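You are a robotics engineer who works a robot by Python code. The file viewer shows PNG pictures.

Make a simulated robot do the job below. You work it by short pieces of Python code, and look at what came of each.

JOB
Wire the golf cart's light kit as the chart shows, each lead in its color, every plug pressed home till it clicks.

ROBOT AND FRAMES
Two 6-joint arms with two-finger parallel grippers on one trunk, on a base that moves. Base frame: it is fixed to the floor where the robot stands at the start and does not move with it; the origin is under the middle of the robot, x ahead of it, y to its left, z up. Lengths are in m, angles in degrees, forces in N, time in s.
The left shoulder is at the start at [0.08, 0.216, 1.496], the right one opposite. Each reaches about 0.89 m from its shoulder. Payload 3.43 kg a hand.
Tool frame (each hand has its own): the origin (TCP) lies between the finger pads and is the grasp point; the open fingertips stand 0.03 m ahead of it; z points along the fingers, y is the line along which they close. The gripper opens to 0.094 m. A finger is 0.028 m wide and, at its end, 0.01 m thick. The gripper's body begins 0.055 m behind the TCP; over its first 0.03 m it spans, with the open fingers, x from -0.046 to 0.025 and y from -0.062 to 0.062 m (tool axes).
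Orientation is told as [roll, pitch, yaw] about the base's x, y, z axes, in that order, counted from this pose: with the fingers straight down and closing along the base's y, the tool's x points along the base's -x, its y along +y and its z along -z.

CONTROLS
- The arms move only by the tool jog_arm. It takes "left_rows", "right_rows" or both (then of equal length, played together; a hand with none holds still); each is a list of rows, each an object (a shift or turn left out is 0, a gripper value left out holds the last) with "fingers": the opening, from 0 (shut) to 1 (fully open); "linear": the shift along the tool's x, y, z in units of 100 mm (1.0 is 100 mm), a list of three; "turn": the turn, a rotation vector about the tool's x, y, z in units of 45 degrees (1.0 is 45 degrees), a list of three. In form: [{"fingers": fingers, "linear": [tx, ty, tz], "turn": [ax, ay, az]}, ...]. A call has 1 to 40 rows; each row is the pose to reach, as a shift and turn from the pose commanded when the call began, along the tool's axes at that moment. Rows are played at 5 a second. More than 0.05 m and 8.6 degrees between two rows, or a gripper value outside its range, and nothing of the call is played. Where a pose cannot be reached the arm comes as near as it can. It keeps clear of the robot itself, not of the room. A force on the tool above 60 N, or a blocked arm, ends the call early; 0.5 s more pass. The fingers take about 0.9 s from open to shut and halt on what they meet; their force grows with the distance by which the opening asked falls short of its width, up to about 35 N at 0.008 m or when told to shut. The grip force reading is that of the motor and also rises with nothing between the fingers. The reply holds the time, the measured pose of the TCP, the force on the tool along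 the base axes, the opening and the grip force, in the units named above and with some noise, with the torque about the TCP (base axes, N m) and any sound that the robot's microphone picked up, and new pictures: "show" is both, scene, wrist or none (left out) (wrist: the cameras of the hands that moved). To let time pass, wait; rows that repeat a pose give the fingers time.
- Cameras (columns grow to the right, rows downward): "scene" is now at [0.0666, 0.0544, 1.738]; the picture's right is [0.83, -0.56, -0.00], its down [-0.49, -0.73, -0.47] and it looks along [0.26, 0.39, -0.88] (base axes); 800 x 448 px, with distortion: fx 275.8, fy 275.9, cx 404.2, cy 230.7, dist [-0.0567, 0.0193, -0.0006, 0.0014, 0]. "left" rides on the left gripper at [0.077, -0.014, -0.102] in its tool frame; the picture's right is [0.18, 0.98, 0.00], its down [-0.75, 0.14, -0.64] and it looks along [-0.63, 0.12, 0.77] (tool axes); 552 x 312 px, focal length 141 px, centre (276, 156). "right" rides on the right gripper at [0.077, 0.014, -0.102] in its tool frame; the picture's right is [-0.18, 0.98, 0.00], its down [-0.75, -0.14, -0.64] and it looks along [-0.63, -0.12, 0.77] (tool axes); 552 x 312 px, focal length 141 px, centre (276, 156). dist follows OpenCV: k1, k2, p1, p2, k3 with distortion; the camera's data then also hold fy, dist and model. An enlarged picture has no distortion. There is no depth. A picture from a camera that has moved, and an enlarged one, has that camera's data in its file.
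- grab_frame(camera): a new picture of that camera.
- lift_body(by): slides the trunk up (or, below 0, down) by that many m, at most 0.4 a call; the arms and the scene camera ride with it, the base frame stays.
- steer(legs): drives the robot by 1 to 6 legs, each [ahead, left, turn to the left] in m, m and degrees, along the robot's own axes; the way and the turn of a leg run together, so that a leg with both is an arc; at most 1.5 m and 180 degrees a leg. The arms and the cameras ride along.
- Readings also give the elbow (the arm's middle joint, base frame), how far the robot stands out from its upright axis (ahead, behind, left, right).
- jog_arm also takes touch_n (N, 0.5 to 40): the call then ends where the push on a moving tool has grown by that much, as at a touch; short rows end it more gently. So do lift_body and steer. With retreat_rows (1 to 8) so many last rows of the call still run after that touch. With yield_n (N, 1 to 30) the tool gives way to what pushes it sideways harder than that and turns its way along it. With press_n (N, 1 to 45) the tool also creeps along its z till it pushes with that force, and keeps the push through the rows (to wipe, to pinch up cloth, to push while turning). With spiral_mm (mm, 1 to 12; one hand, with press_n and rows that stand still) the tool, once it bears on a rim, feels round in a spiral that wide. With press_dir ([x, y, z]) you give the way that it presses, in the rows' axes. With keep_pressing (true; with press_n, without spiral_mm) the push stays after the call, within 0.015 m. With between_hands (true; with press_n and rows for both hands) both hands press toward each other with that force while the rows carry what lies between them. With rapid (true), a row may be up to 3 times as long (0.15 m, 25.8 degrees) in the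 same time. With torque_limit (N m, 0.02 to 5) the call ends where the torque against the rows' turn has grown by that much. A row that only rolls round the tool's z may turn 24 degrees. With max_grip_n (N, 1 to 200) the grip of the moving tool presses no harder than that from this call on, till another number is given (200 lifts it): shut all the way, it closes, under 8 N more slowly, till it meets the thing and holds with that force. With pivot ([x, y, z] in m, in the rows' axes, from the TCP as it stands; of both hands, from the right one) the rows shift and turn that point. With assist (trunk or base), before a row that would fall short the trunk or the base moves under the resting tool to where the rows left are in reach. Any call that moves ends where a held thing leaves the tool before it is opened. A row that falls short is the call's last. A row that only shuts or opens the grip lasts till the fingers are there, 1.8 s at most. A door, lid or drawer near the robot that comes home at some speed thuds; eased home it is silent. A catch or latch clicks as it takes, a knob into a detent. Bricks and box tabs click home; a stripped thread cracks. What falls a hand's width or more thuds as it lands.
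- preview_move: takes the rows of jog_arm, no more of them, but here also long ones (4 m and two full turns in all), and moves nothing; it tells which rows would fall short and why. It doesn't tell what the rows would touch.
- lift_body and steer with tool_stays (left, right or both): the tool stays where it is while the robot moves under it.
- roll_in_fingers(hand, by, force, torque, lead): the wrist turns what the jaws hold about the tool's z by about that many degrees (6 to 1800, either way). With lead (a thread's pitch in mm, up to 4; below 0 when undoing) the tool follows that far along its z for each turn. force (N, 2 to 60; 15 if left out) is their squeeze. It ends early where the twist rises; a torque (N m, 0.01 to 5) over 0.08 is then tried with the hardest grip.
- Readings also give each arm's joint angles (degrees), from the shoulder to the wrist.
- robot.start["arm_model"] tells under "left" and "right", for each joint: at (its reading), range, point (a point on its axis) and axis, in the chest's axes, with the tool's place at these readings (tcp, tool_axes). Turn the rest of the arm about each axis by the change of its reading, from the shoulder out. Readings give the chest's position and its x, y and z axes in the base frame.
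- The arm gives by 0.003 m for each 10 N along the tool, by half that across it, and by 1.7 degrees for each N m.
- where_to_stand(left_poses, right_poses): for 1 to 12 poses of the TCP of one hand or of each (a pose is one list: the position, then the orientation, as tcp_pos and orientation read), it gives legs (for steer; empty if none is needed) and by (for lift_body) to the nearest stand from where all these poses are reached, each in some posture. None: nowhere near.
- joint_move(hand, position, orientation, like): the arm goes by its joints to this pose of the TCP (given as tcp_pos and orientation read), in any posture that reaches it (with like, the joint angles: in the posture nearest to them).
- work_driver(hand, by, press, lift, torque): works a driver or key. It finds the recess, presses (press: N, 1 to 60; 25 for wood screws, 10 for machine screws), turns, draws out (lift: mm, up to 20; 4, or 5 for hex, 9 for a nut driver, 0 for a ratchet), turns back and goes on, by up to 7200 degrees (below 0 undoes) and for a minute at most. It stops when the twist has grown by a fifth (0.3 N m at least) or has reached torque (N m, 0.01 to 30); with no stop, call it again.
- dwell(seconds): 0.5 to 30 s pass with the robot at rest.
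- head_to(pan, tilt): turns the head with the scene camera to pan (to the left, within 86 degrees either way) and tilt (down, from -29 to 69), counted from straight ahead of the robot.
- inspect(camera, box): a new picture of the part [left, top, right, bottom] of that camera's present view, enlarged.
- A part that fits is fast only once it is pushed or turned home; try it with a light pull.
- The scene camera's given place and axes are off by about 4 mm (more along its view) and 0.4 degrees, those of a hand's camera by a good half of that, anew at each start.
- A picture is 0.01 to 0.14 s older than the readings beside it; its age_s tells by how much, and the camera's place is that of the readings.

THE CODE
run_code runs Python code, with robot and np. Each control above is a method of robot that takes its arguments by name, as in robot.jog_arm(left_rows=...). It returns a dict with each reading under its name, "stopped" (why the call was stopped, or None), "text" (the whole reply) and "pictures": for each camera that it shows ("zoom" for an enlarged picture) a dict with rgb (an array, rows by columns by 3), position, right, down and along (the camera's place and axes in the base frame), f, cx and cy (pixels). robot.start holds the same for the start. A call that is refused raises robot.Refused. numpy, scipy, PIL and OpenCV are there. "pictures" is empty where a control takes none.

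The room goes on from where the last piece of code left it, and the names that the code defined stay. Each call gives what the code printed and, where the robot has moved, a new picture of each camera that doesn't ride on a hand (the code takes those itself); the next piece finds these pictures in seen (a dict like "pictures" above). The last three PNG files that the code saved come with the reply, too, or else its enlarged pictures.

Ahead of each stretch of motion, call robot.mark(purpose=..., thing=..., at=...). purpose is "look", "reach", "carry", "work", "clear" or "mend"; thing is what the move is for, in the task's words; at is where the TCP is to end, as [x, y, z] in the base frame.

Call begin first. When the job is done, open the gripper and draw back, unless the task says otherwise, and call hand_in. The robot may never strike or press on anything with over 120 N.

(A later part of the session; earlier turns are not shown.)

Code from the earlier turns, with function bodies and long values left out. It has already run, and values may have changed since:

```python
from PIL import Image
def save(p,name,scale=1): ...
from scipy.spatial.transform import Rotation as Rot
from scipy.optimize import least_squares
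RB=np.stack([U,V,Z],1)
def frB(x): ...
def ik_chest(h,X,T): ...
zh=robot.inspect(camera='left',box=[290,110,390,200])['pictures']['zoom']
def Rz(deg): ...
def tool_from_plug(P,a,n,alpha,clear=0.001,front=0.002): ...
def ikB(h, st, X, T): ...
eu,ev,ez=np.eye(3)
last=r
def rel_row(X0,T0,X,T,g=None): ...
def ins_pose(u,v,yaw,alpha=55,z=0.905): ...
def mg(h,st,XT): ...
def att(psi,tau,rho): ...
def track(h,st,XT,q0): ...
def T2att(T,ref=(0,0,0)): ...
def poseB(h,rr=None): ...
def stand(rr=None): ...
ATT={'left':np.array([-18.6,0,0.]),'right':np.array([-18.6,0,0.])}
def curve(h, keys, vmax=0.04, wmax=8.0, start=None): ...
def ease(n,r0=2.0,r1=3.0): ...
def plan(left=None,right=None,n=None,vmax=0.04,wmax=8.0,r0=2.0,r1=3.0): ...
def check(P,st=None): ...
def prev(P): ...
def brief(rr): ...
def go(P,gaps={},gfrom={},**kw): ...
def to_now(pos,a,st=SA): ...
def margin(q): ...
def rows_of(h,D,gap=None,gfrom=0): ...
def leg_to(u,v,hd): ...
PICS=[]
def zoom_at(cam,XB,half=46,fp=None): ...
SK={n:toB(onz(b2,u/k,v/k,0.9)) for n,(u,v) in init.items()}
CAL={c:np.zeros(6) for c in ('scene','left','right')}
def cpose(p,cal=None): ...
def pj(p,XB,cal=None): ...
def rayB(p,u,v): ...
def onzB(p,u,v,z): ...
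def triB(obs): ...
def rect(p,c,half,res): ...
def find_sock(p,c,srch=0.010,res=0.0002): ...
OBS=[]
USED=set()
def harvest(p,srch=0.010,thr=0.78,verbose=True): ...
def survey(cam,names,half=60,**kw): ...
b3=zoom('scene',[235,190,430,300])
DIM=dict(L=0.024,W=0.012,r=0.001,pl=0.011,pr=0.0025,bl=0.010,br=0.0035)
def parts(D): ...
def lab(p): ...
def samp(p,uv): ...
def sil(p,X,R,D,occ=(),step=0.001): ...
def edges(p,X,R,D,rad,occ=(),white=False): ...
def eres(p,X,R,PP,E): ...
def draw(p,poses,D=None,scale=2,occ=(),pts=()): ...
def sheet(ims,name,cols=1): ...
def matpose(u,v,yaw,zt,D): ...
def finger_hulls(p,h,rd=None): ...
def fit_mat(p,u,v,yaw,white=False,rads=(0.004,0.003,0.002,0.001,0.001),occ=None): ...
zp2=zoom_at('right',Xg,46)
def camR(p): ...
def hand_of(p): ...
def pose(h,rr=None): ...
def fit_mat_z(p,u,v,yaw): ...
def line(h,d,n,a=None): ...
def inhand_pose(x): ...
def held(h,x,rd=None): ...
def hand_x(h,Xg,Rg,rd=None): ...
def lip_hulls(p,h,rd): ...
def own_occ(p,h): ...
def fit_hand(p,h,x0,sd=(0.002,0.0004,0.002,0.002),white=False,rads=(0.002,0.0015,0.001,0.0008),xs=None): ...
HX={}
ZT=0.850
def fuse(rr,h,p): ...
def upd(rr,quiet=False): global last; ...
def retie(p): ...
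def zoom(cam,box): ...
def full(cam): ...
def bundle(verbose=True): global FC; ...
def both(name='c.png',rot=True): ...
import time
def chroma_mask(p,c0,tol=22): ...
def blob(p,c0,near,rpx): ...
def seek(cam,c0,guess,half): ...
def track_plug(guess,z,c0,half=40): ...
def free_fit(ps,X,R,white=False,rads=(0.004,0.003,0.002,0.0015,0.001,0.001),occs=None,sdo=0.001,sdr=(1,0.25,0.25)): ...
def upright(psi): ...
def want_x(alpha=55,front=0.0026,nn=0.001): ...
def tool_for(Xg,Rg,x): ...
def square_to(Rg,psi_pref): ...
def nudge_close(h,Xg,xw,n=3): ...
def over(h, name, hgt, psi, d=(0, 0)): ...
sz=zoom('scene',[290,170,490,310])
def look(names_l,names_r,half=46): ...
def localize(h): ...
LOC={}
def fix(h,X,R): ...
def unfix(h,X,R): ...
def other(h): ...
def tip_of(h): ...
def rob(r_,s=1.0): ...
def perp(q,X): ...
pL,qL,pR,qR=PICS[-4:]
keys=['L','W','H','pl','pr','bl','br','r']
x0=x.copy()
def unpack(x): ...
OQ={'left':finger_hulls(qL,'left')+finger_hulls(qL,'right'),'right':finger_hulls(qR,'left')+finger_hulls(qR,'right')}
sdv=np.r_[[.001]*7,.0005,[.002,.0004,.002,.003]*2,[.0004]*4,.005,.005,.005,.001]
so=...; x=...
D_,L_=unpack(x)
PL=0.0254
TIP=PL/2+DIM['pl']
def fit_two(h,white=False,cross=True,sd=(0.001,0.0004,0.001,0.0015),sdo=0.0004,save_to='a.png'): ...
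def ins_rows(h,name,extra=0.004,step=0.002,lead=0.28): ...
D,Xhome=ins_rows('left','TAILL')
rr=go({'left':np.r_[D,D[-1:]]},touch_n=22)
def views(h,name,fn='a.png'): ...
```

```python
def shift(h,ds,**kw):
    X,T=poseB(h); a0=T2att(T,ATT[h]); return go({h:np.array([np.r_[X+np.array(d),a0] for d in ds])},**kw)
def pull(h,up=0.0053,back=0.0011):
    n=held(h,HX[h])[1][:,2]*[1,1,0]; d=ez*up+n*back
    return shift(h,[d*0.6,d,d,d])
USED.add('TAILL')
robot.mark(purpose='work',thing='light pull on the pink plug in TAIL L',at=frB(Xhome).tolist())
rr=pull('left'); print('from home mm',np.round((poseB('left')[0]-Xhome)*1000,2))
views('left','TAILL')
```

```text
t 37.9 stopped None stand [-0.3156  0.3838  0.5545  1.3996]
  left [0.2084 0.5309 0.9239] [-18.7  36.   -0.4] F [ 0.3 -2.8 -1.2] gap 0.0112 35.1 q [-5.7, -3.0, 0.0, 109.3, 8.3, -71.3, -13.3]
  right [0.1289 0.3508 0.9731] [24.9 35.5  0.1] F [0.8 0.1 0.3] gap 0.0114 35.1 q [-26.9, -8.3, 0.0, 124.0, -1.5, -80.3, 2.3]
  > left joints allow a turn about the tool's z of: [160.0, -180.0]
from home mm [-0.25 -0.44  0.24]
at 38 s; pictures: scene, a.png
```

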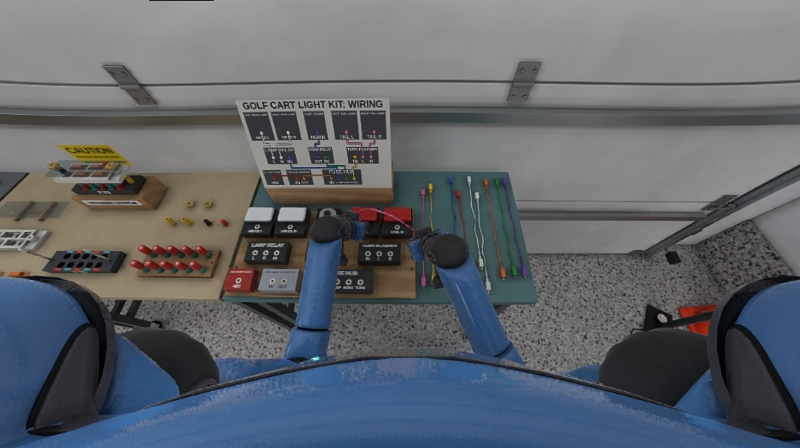

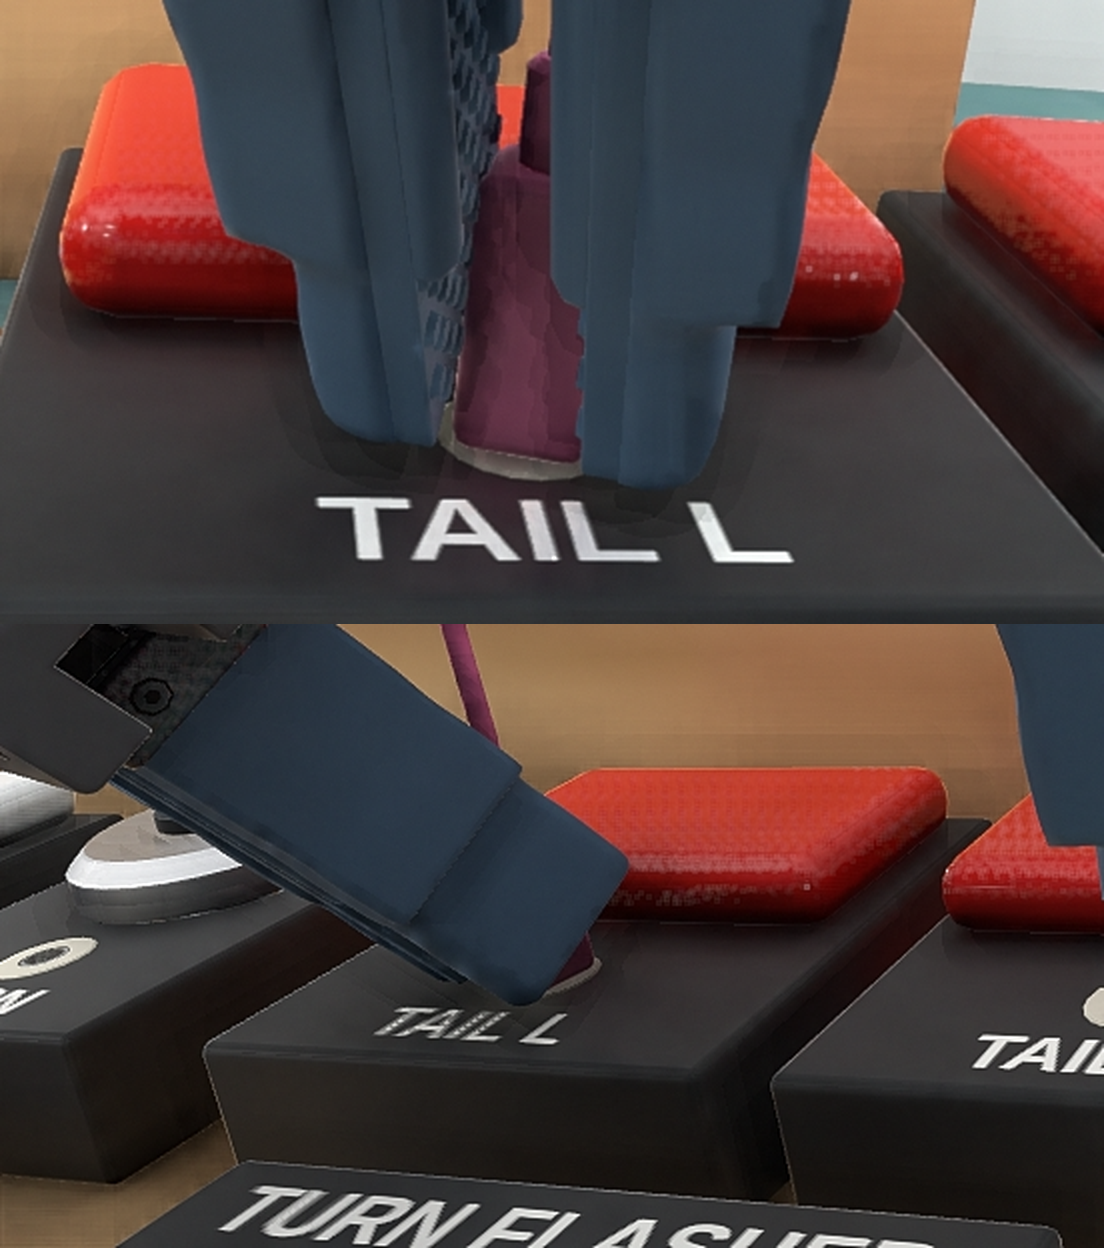

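```python
def here(h):
    X,T=poseB(h); return np.r_[X,T2att(T,ATT[h])]
def lead_in(P): return {h:np.r_[here(h)[None],D] for h,D in P.items()}
def delay(D,h,k_,n):
    # the same path, begun k_ rows later and ended with row n
    idx=np.linspace(0,len(D)-1,n-k_); return np.r_[np.repeat(here(h)[None],k_,0),np.array([np.interp(idx,np.arange(len(D)),D[:,j]) for j in range(6)]).T]
def backoff(h,d=0.035):
    X,T=poseB(h); return (X-T[:,2]*d,here(h)[3:])
P=plan(left=[backoff('left'),((0.13,0.66,1.0),(-35,36,0))],right=[over('right','FL',0.035,18,(0.004,-0.05)),over('right','FL',0.010,12)],vmax=0.028)
n=len(P['left']); P['right']=delay(P['right'],'right',1,n)
check(P); prev(P)
robot.mark(purpose='carry',thing='first pink lead to the flasher L socket',at=frB(P['right'][-1,:3]).tolist())
go(lead_in(P),gaps={'left':0.024})
both(); sz=zoom('scene',[290,170,490,310]); save(sz,'a.png',1.6)
```

```text
left 9 rows; margin 15.5 max step 8.0 end [ 25.  -5.   0. 125.  31. -99. -49.]
right 9 rows; margin 23.0 max step 6.2 end [-49.   1.   0. 109. -21. -82.  36.]
every row is in reach
t 40.8 stopped None stand [-0.3159  0.3839  0.56    1.3997]
  left [0.1299 0.6582 1.0014] [-34.3  35.9   0.5] F [-0.6  0.  -0.6] gap 0.0242 0.1 q [24.9, -5.0, 0.0, 125.8, 31.0, -99.3, -49.3]
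  right [0.1092 0.4633 0.9441] [12.2 35.   0.3] F [-0.1  0.  -0.2] gap 0.0114 35.2 q [-49.4, 0.8, 0.0, 109.1, -20.8, -81.6, 35.9]
  > left joints allow a turn about the tool's z of: [120.0, -220.0]
  > right joints allow a turn about the tool's z of: [130.0, -200.0]
at 41 s; pictures: scene, c.png, a.png
```

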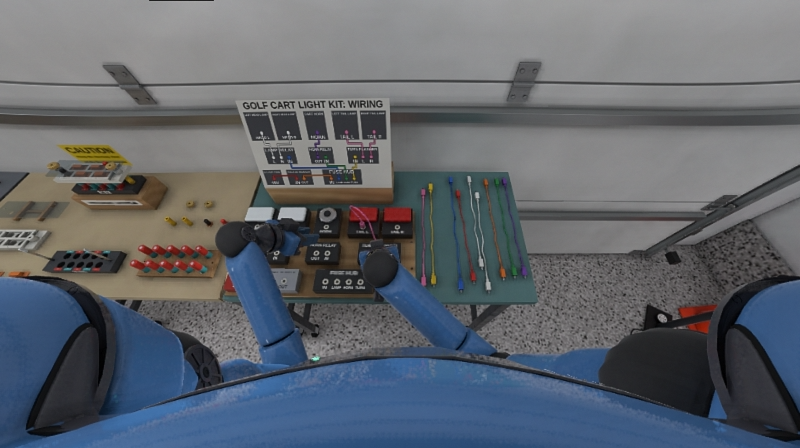

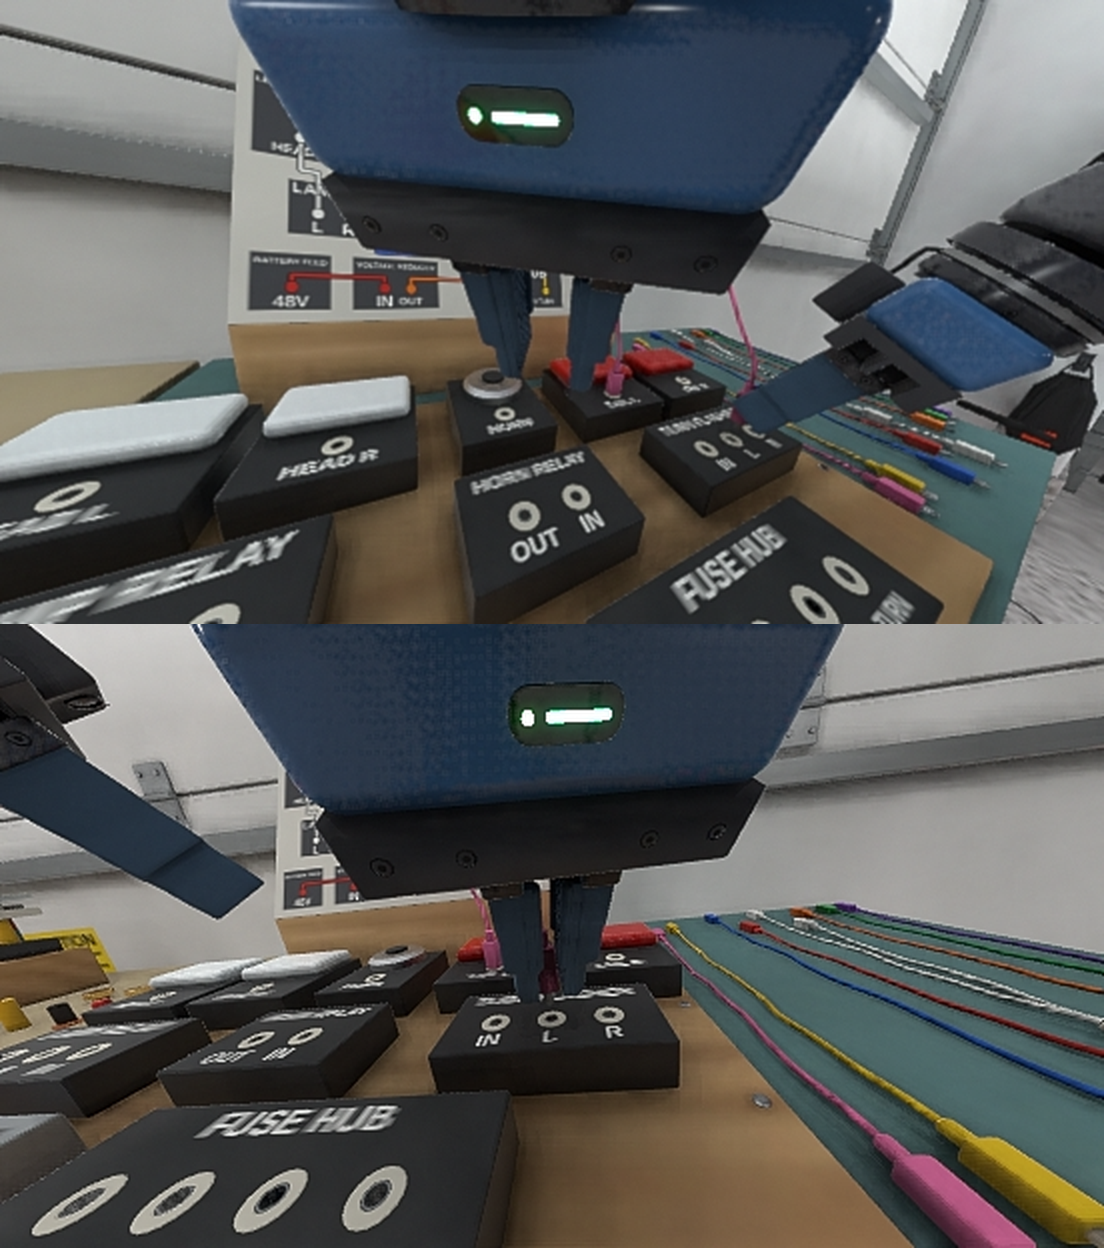

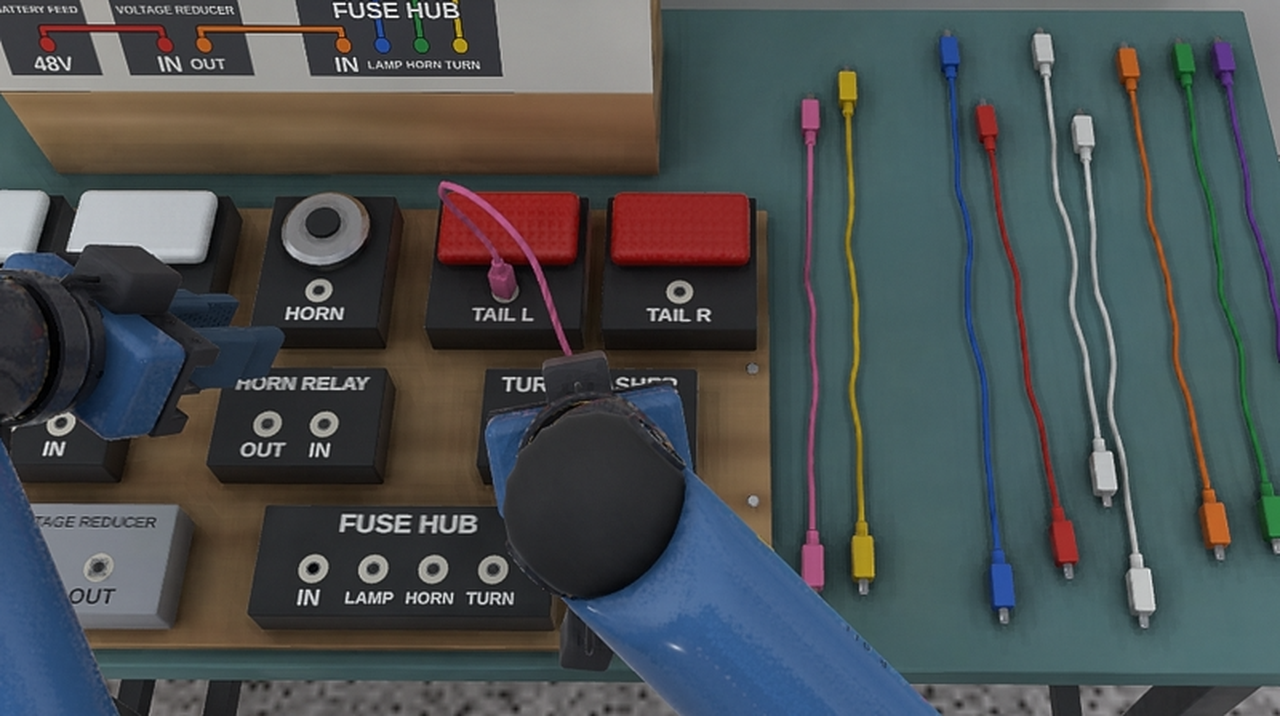

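```python
look(['FL','HRIN','HORN'],['FL','HRIN','HORN'])
localize('left'); localize('right')
HX['right'],_=fit_two('right',save_to='b.png',sd=(0.0005,0.0003,0.0005,0.001))
D,Xhome=ins_rows('right','FL'); print(len(D),Xhome)
```

```text
left 61 [('FIN', [1.2, -2.2], 0.96), ('FL', [1.2, -2.3], 0.95)]
left 62 [('HROUT', [1.0, -1.8], 0.96), ('HRIN', [1.1, -1.9], 0.96)]
left 63 [('HORN', [1.3, -1.7], 0.96)]
right 64 [('FIN', [1.7, 0.4], 0.94), ('FL', [1.7, 0.2], 0.94), ('FR', [1.8, -0.0], 0.94)]
right 65 [('HROUT', [1.5, 1.2], 0.93), ('HRIN', [1.5, 1.0], 0.93)]
right 66 [('HORN', [2.0, 1.3], 0.92)]
left located: shift mm [-0.77  1.57 -0.35] turn 0.03 n 5 rms 0.19
right located: shift mm [-0.7  -0.07 -0.58] turn 0.02 n 6 rms 0.13
right in hand [-6.36  0.02 31.82 55.6  -0.17  0.17] n 48 15 rms 0.86
tip over socket mm [-1.2   0.02  9.93] axis [ 0.009  0.005 -1.   ]
11 [0.1104 0.4632 0.9243]
at 41 s; pictures: b.png
```

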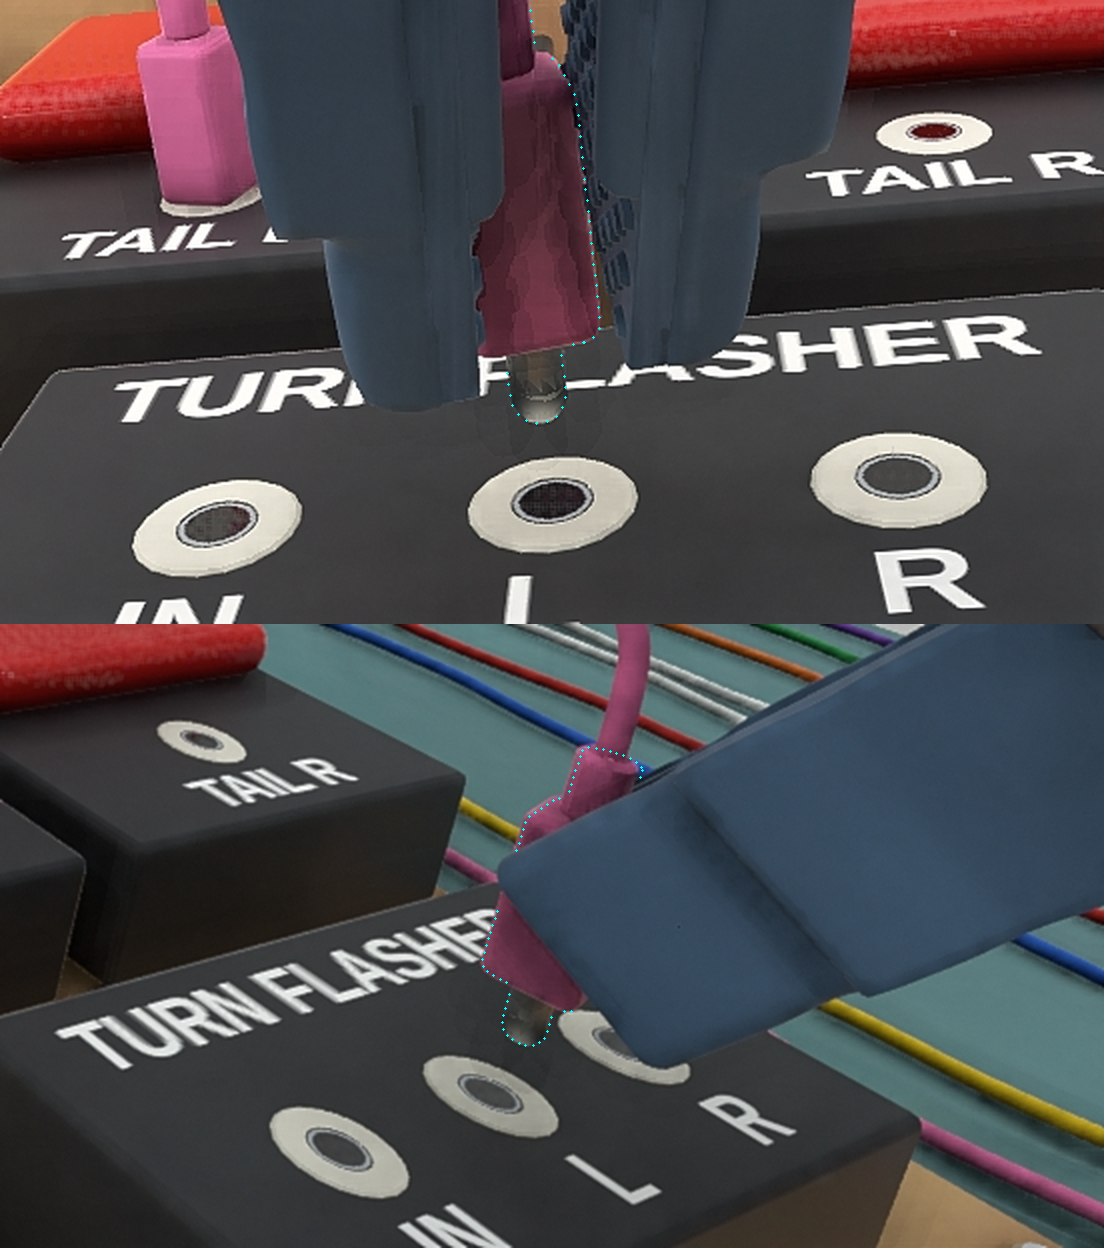

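```python
def press(h,name,label,extra=0.004):
    D,Xhome=ins_rows(h,name,extra)
    robot.mark(purpose='work',thing=label,at=frB(Xhome).tolist())
    rr=go({h:np.r_[D,D[-1:]]},touch_n=22); e=poseB(h)[0]-Xhome; print('from home mm',np.round(e*1000,2))
    ok='snap' in rr['text'] and not rr['stopped']
    if ok:
        USED.add(name); fz=(np.array(rr[h+'_force'])@RB)[2]
        robot.mark(purpose='work',thing='light pull on the '+label,at=frB(Xhome).tolist())
        rr=pull(h,up=float(np.clip((fz+3.0)/1900,0.004,0.0068))); print('after pull, from home mm',np.round((poseB(h)[0]-Xhome)*1000,2))
    return ok
press('right','FL','pink plug into the flasher L socket')
views('right','FL')
```

```text
tip over socket mm [-1.2   0.02  9.93] axis [ 0.009  0.005 -1.   ]
t 43.4 stopped None stand [-0.3172  0.3845  0.5672  1.4002]
  left [0.1277 0.6584 1.0009] [-34.4  35.9   0.4] F [ 0.4 -1.  -0.3] gap 0.0242 0.2 q [24.8, -4.9, 0.0, 125.7, 30.9, -99.2, -49.2]
  right [0.1101 0.464  0.9251] [12.5 35.2  0.5] F [-5.5  1.1  7.6] gap 0.0114 35.0 q [-49.0, 0.3, 0.0, 106.1, -20.8, -77.9, 36.7]
  > right joints allow a turn about the tool's z of: [130.0, -210.0]
  > heard: snap
from home mm [-0.27  0.73  0.75]
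t 44.3 stopped None stand [-0.3164  0.3845  0.5672  1.4003]
  left [0.13   0.6601 1.0012] [-34.2  35.9   0.4] F [-0.8 -0.4 -0.3] gap 0.0242 0.0 q [24.8, -4.9, 0.0, 125.8, 30.9, -99.3, -49.1]
  right [0.1111 0.4639 0.9247] [12.5 34.6  0.4] F [-2.4  3.2 -3. ] gap 0.0114 35.4 q [-48.9, 0.4, 0.0, 106.3, -20.4, -78.5, 36.4]
  > right joints allow a turn about the tool's z of: [130.0, -200.0]
after pull, from home mm [0.77 0.65 0.41]
at 44 s; pictures: scene, a.png
```

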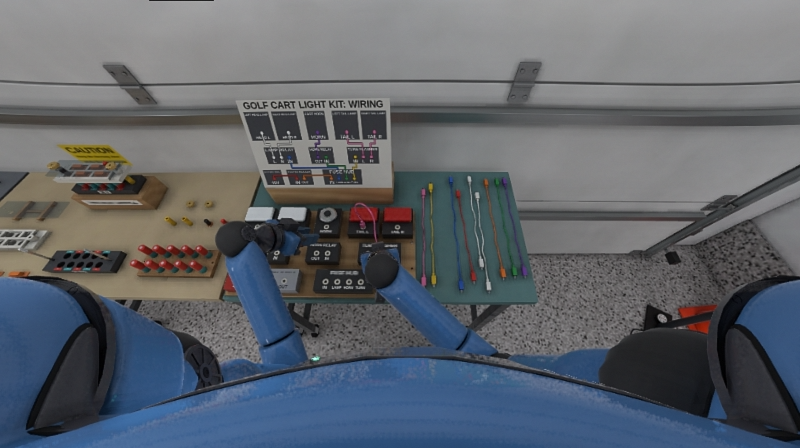

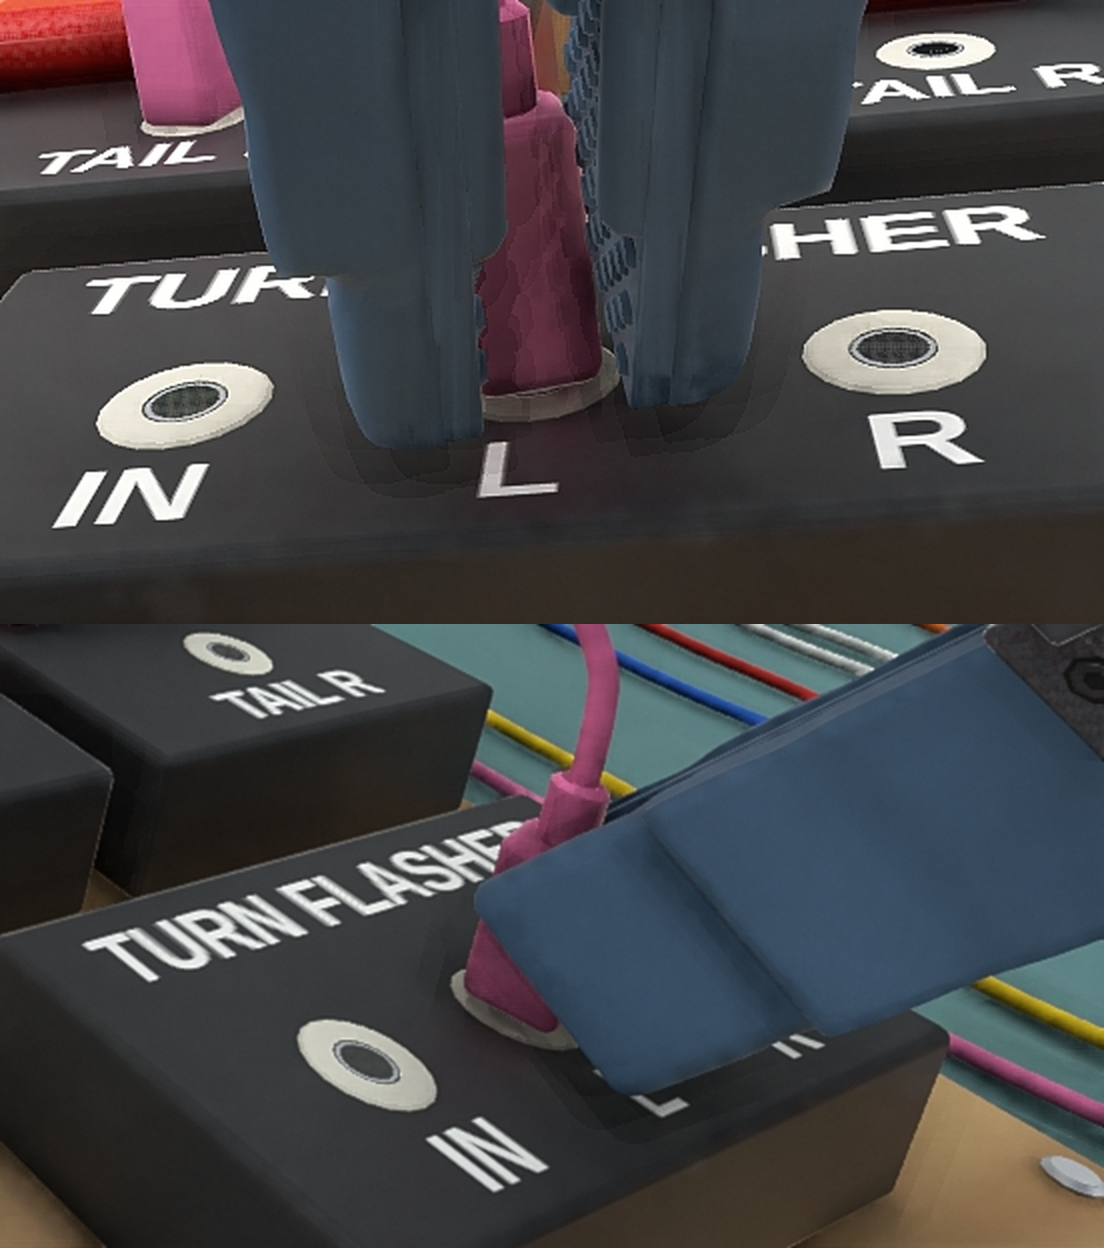

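```python
k=1.6
far={'pink2':(811,117),'yellow':(848,88),'blue':(950,53),'red':(987,121),'whiteA':(1043,51),'whiteB':(1083,132),'orange':(1129,65),'green':(1184,59),'purple':(1224,58)}
near={'pink2':(813,567),'yellow':(863,558),'blue':(1002,586),'red':(1064,541),'whiteA':(1102,472),'whiteB':(1140,591),'orange':(1214,523),'green':(1275,517)}
COL={n:np.median(samp(sz,np.array([[u/k,v/k],[u/k,v/k+2],[u/k,v/k-2]])),0) for n,(u,v) in far.items()}
CUR={'c':None}
_edges=edges
def edges(p,X,R,D,rad,occ=(),white=False):
    if CUR['c'] is not None and not white: p['c0']=CUR['c']
    else: p.pop('c0',None)
    return _edges(p,X,R,D,rad,occ,white)
ms=zoom('scene',[405,170,520,215]); FAR={}
for n,(u,v) in far.items():
    X=onzB(sz,u/k,v/k,ZT+0.009); CUR['c']=COL[n]; print(n,np.round(COL[n]),end=' ')
    FAR[n]=fit_mat(ms,X[0],X[1],0,white=n.startswith('white'),occ=(),rads=(0.003,0.002,0.0015,0.001))
NEAR={n:onzB(sz,u/k,v/k,ZT+0.009) for n,(u,v) in near.items()}; print({n:np.round(v[:2],3).tolist() for n,v in NEAR.items()})
sheet([draw(ms,list(FAR.values()),scale=1.6)],'a.png')
print('lens corner',triB([(b3,1150/k,120/k),(zh,292/2,357/2)]),'box corner',onzB(b3,1163/k,124/k,0.8886),onzB(b3,1165/k,290/k,0.8886))
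```

```text
pink2 [46. 40. -7.] plug [ 0.3885  0.3275 -1.2416] n 86 rms 0.2
yellow [60. -2. 59.] plug [ 0.4142  0.3003 -0.7376] n 88 rms 0.21
blue [ 33.  16. -46.] plug [0.4472 0.2252 0.0639] n 84 rms 0.23
red [35. 45. 29.] plug [0.3842 0.2037 3.3905] n 89 rms 0.18
whiteA [73. -1. -0.] plug [0.4502 0.1569 0.2325] n 84 rms 0.25
whiteB [74. -1. -0.] plug [ 0.3756  0.1366 -1.1541] n 87 rms 0.25
orange [49. 32. 47.] plug [0.437  0.0971 0.587 ] n 87 rms 0.19
green [ 44. -37.  25.] plug [ 0.4415  0.0564 -0.3306] n 88 rms 0.25
purple [ 32.  35. -40.] plug [0.4429 0.0275 0.2056] n 89 rms 0.24
{'pink2': [0.056, 0.334], 'yellow': [0.062, 0.304], 'blue': [0.046, 0.224], 'red': [0.074, 0.184], 'whiteA': [0.118, 0.156], 'whiteB': [0.043, 0.144], 'orange': [0.086, 0.094], 'green': [0.09, 0.057]}
lens corner (array([0.2944, 0.3736, 0.8963]), array([0.0002, 0.0002])) box corner [0.2971 0.3669 0.8886] [0.1986 0.3663 0.8886]
at 44 s; pictures: a.png
```

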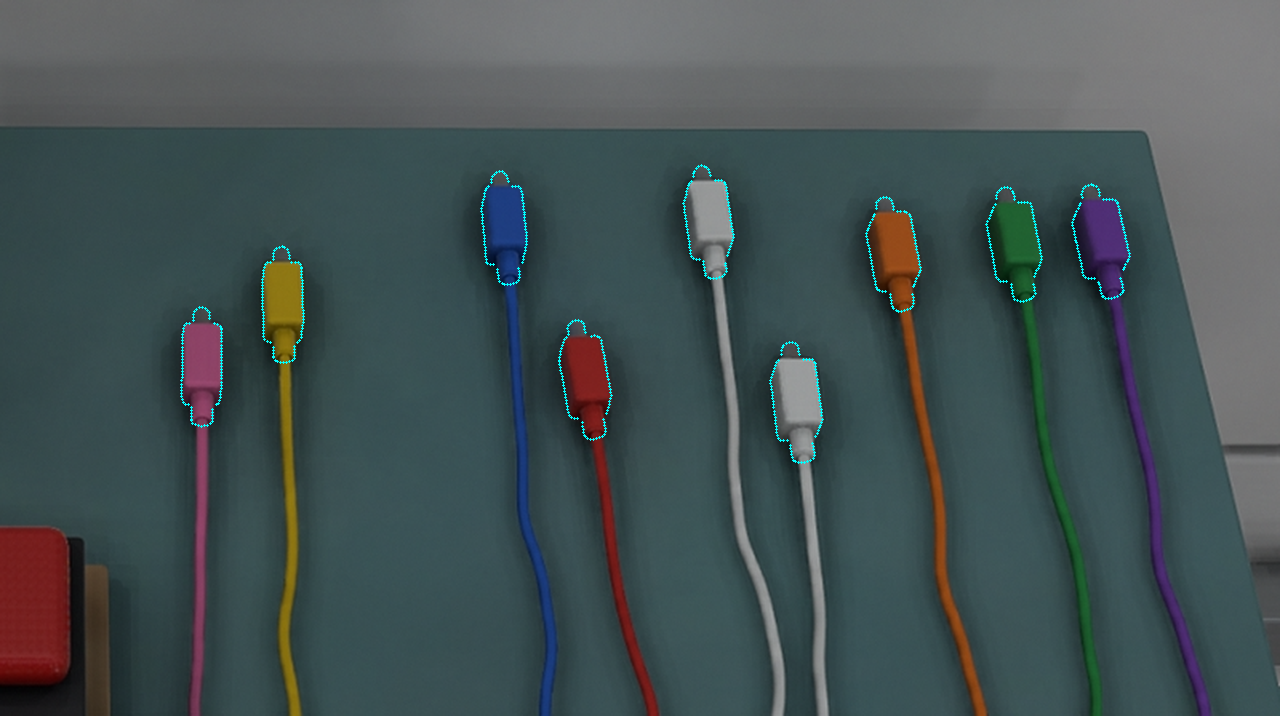

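```python
def mat_grasp(Xg,Rg,alpha,rho,clear=0.0007,front=0.0023):
    X,T=tool_from_plug(Xg,Rg[:,0],ez,alpha,clear,front); return X,T2att(T,(0,alpha,rho))
def look_mat(name,alpha,rho):
    Xg,Rg=FAR[name]; p=zoom_at('right',Xg,46); w=name.startswith('white')
    Xg,Rg=fit_mat(p,Xg[0],Xg[1],np.degrees(np.arctan2(Rg[1,0],Rg[0,0])),white=w,rads=(0.002,0.0015,0.001,0.0007))
    draw(p,[(Xg,Rg)],occ=finger_hulls(p,'right')).save('a.png'); return Xg,Rg
name='pink2'; CUR['c']=COL[name]; AL=49; RHO=-180
Xp,ap=mat_grasp(*FAR[name],AL,RHO); print(Xp,ap)
P=plan(right=[backoff('right',0.03),((0.14,0.33,1.03),(8,40,-50)),((0.33,0.305,1.0),(0,AL,-165)),(Xp+[0,0,0.022],ap)],vmax=0.04,wmax=8.3)
check(P); prev(P)
robot.mark(purpose='reach',thing='second pink lead, far plug',at=frB(Xp).tolist())
go(lead_in(P),gaps={'right':0.022})
Xg,Rg=look_mat(name,AL,RHO)
sz=zoom('scene',[290,170,490,310]); save(sz,'b.png',1.6)
```

```text
[0.3671 0.328  0.8809] [  -1.2416   49.     -180.    ]
right 26 rows; margin 16.3 max step 12.1 end [ -19.   20.    0.   71.  -22.  -46. -150.]
every row is in reach
t 51.0 stopped None stand [-0.3161  0.3838  0.56    1.4004]
  left [0.1302 0.6595 1.0009] [-34.2  35.9   0.4] F [ 0.  -0.5  0.2] gap 0.0242 0.1 q [24.8, -4.9, 0.0, 125.7, 30.9, -99.3, -49.1]
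  right [0.3671 0.3239 0.9074] [  -1.9   49.3 -180.5] F [-0.  -0.3 -0.4] gap 0.0223 0.0 q [-19.4, 19.3, 0.0, 72.0, -22.8, -46.5, -149.7]
  > right joints allow a turn about the tool's z of: [320.0, -20.0]
plug [ 0.3883  0.3268 -1.1227] n 99 rms 0.37
at 51 s; pictures: scene, a.png, b.png
```

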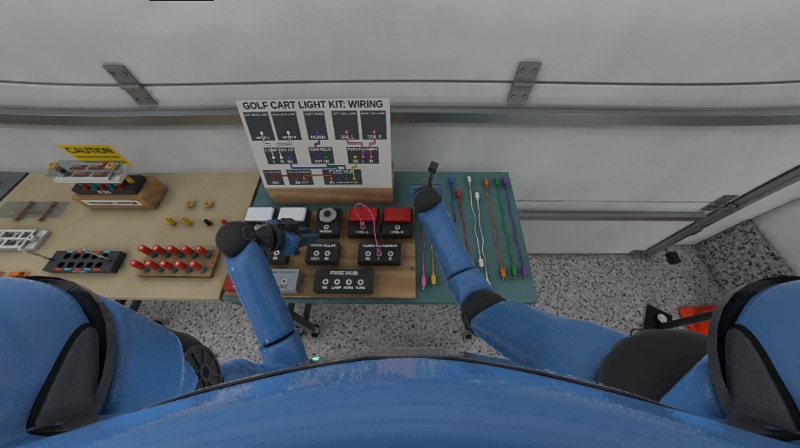

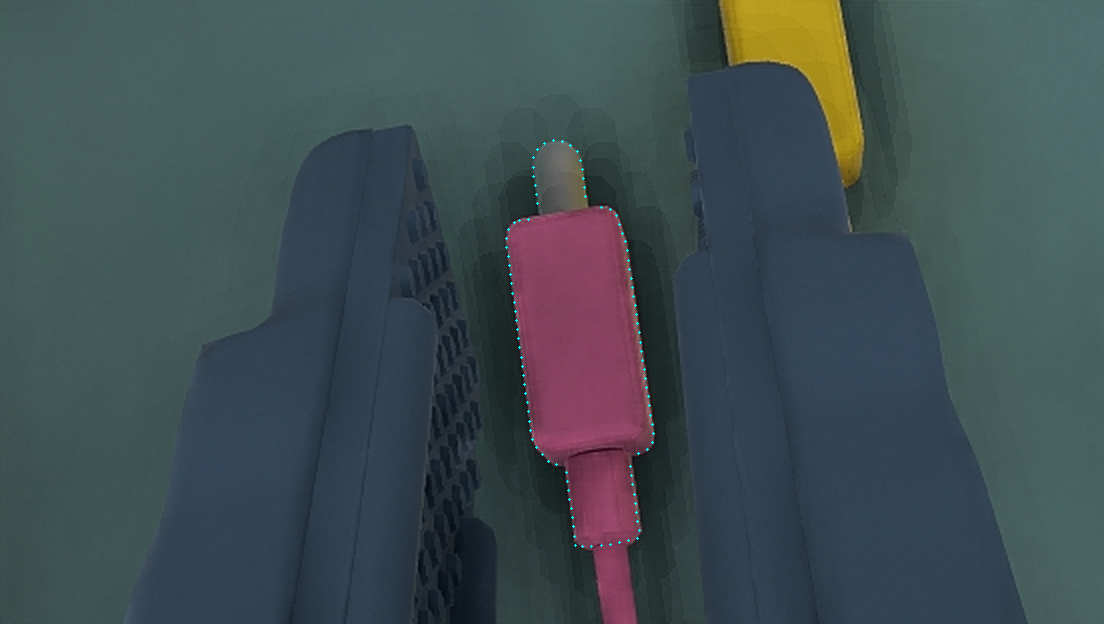

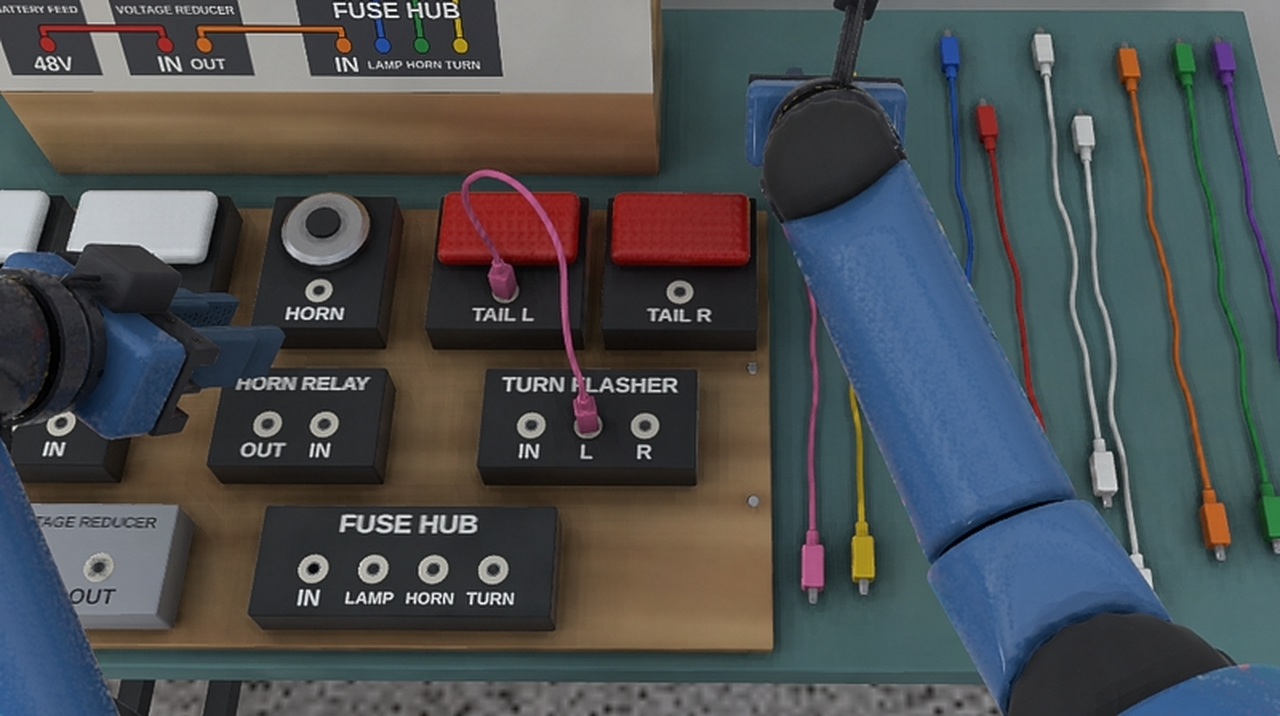

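```python
def grab_mat(name,Xg,Rg,alpha,rho):
    Xp,ap=mat_grasp(Xg,Rg,alpha,rho); X=here('right'); d=np.r_[Xp,ap]-X; n=max(4,int(np.ceil(-d[2]/0.005))+1)
    sz_=np.r_[np.linspace(0,1-0.0015/-d[2],n)[1:],1]; D=np.array([X+d*min(1,(i+1)/2.5) for i in range(n)]); D[:,2]=X[2]+d[2]*sz_
    rr=go({'right':D},touch_n=4)
    e=poseB('right')[0]-Xp; print('off mm',np.round(e*1000,1))
    if rr['stopped'] and e[2]>0.002: print('STOPPED HIGH'); return None
    dz=0.0007 if rr['stopped'] else 0.0
    go({'right':np.array([here('right')+[0,0,dz,0,0,0]]*(2 if dz else 1))},gaps={'right':0.0})
    x0=hand_x('right',Xg,Rg); p=zoom_at('right',Xg,46)
    HX['right']=fit_hand(p,'right',x0,sd=(0.001,0.0004,0.001,0.0005),white=name.startswith('white')); report('right')
    draw(p,[held('right',HX['right'])],occ=own_occ(p,'right')).save('a.png'); return True
def fit_hand(p,h,x0,sd=(0.002,0.0004,0.002,0.002),white=False,rads=(0.002,0.0015,0.001,0.0007),xs=None):
    x=np.array(x0 if xs is None else xs,float); PP=parts(DIM); occ=own_occ(p,h)
    for rad in rads:
        E=edges(p,*held(h,x,p['rd']),DIM,rad,occ,white)
        so=least_squares(lambda x:np.r_[rob(eres(p,*held(h,x,p['rd']),PP,E)/1.2),(x-x0)/np.array(sd)],x,x_scale=1e-3,max_nfev=15); x=so.x
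    print('in hand',np.round(x*1000,2),'from',np.round(np.array(x0)*1000,2),'n',len(E),'rms',np.std(so.fun[:-4]*1.2).round(2)); return x
def report(h):
    c,R=inhand_pose(HX[h]); print(h,'plug front clear of fingertips mm',round((PL/2-R[:,0]@(np.array([0.014,0,0.03])-c))*1000,2),'tip edge middle at n',round(R[:,2]@(np.array([0,0,0.03])-c)*1000,2))
grab_mat(name,Xg,Rg,AL,RHO)
```

```text
t 52.7 stopped None stand [-0.3163  0.3839  0.56    1.4004]
  left [0.1301 0.6596 1.001 ] [-34.2  35.9   0.4] F [-0.6 -0.1  0.8] gap 0.0242 0.0 q [24.8, -4.9, 0.0, 125.7, 30.9, -99.3, -49.1]
  right [0.3676 0.33   0.8805] [  -1.    49.4 -179.7] F [ 0.9 -0.3 -0.4] gap 0.0223 0.2 q [-19.6, 20.3, 0.0, 65.6, -24.5, -41.2, -146.7]
  > right joints allow a turn about the tool's z of: [320.0, -20.0]
off mm [ 0.8  2.8 -0.4]
t 53.5 stopped None stand [-0.3156  0.3826  0.56    1.4016]
  left [0.1301 0.6595 1.001 ] [-34.2  35.9   0.4] F [-0.1 -0.3 -0.8] gap 0.0242 0.1 q [24.8, -4.9, 0.0, 125.7, 30.9, -99.3, -49.1]
  right [0.3677 0.33   0.8806] [  -0.9   49.4 -179.7] F [-0.6 -0.1  1.9] gap 0.0114 35.3 q [-19.6, 20.3, 0.0, 65.6, -24.6, -41.2, -146.6]
  > right joints allow a turn about the tool's z of: [320.0, -20.0]
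in hand [-4.72  0.1  31.79 49.26] from [-5.13  0.   31.56 49.44] n 58 rms 0.76
right plug front clear of fingertips mm 1.83 tip edge middle at n 4.74
at 54 s; pictures: scene, a.png
```

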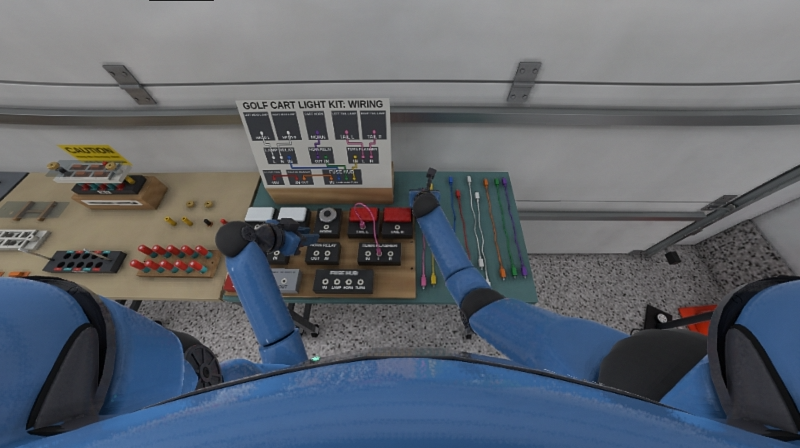

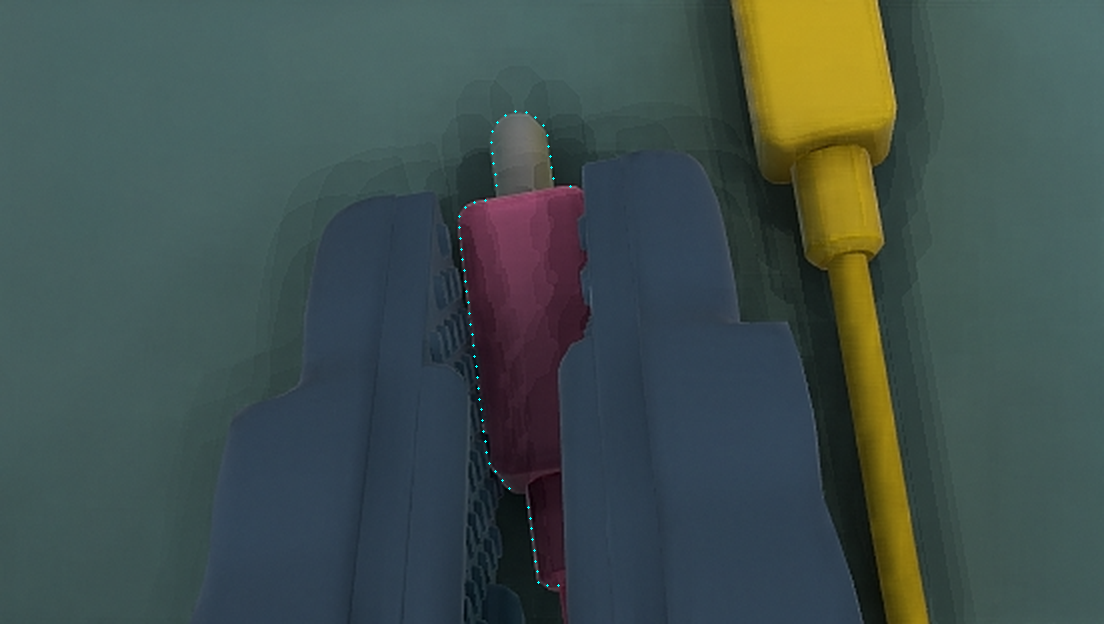

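```python
CH={'left':[],'right':[]}   # per hand: (cumulative commanded shift, turn, measured place, axes, free air)
def ch_reset(h): CH[h]=[(np.zeros(3),np.eye(3))+poseB(h)+(True,)]
def cmd(h):
    L=[c for c in CH[h] if c[4]][-12:] or CH[h][-1:]
    R_=Rot.from_matrix([c[3]@c[1].T for c in L]).mean().as_matrix(); X_=np.mean([c[2]-R_@c[0] for c in L],0)
    return X_+R_@CH[h][-1][0],R_@CH[h][-1][1]
def go(P,gaps={},gfrom={},absolute=False,contact=(),**kw):
    n=len(next(iter(P.values()))); assert n<=40,n
    a={h+'_rows':rows_of(h,D,gaps.get(h),gfrom.get(h,0)) for h,D in P.items()}
    rr=robot.jog_arm(**a,**kw)
    for h,D in P.items():
        if not rr['stopped']: ATT[h]=D[-1][3:].copy()
    upd(rr)
    for h in P:
        if rr['stopped'] or not CH[h]: ch_reset(h); continue
        row=a[h+'_rows'][-1]; x_,R_=CH[h][-1][:2]; F=np.linalg.norm(rr[h+'_force'])
        CH[h].append((x_+R_@np.array(row['linear'])*0.1,R_@Rot.from_rotvec(np.array(row['turn'])*np.radians(45)).as_matrix())+poseB(h)+(F<2.2,))
        Xc,Tc=cmd(h); X,T=poseB(h); print('  ',h,'measured - commanded mm',np.round((X-Xc)*1000,1),'deg',np.round(np.degrees(Rot.from_matrix(T@Tc.T).as_rotvec()),2),len(CH[h]))
    return rr
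for h in CH: ch_reset(h)
def hang_fit(name,guess):
    w=name.startswith('white'); c0=CUR['c']; fs=full('scene'); fr=full('right')
    hs=zoom_at('scene',guess,40,fs); hr=zoom_at('right',guess,60,fr)
    return hs,hr
P=plan(right=[((0.362,0.325,0.935),(0,AL,-178)),((0.232,0.295,1.11),(22,63,-110)),((0.228,0.292,1.265),(25,68,-105))],left=[((0.065,0.54,1.0),(-36,36,0)),((0.075,0.43,1.0),(-38,35,0))],vmax=0.028,r1=7)
check(P); prev(P)
robot.mark(purpose='carry',thing='second pink lead',at=frB([0.228,0.292,1.265]).tolist())
go(P,gaps={'left':0.044})
time.sleep(2.0)
G=np.array([0.186,0.322,0.962]); hs,hr=hang_fit(name,G); hl=zoom_at('left',G,60)
sheet([draw(hs,[],pts=[G],scale=0.69),draw(hr,[],pts=[G],scale=1),draw(hl,[],pts=[G],scale=1).rotate(180)],'a.png',2)
```

```text
left 21 rows; margin 8.5 max step 4.1 end [-24. -14.   0. 134.   8. -86. -12.]
right 21 rows; margin 5.8 max step 7.5 end [  -8.   16.    0.  141.   15.  -90. -111.]
every row is in reach
t 58.2 stopped None stand [-0.3154  0.3825  0.56    1.4016]
  left [0.074  0.4308 1.0011] [-38.1  34.8  -0.2] F [-0.2 -0.6 -0.7] gap 0.0443 0.1 q [-24.3, -14.0, 0.0, 134.5, 8.2, -86.5, -12.2]
  right [0.2311 0.2921 1.2661] [  25.1   67.6 -105. ] F [ 0.2  0.  -0.4] gap 0.0114 34.8 q [-7.8, 16.9, 0.0, 140.7, 15.6, -90.9, -111.4]
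  > left joints allow a turn about the tool's z of: [160.0, -180.0]
  > right joints allow a turn about the tool's z of: [280.0, -60.0]
   left measured - commanded mm [-0.6  0.4  0.5] deg [0.02 0.14 0.04] 2
   right measured - commanded mm [ 0.9 -0.2  0.3] deg [-0.1   0.19  0.03] 2
at 61 s; pictures: scene, a.png
```

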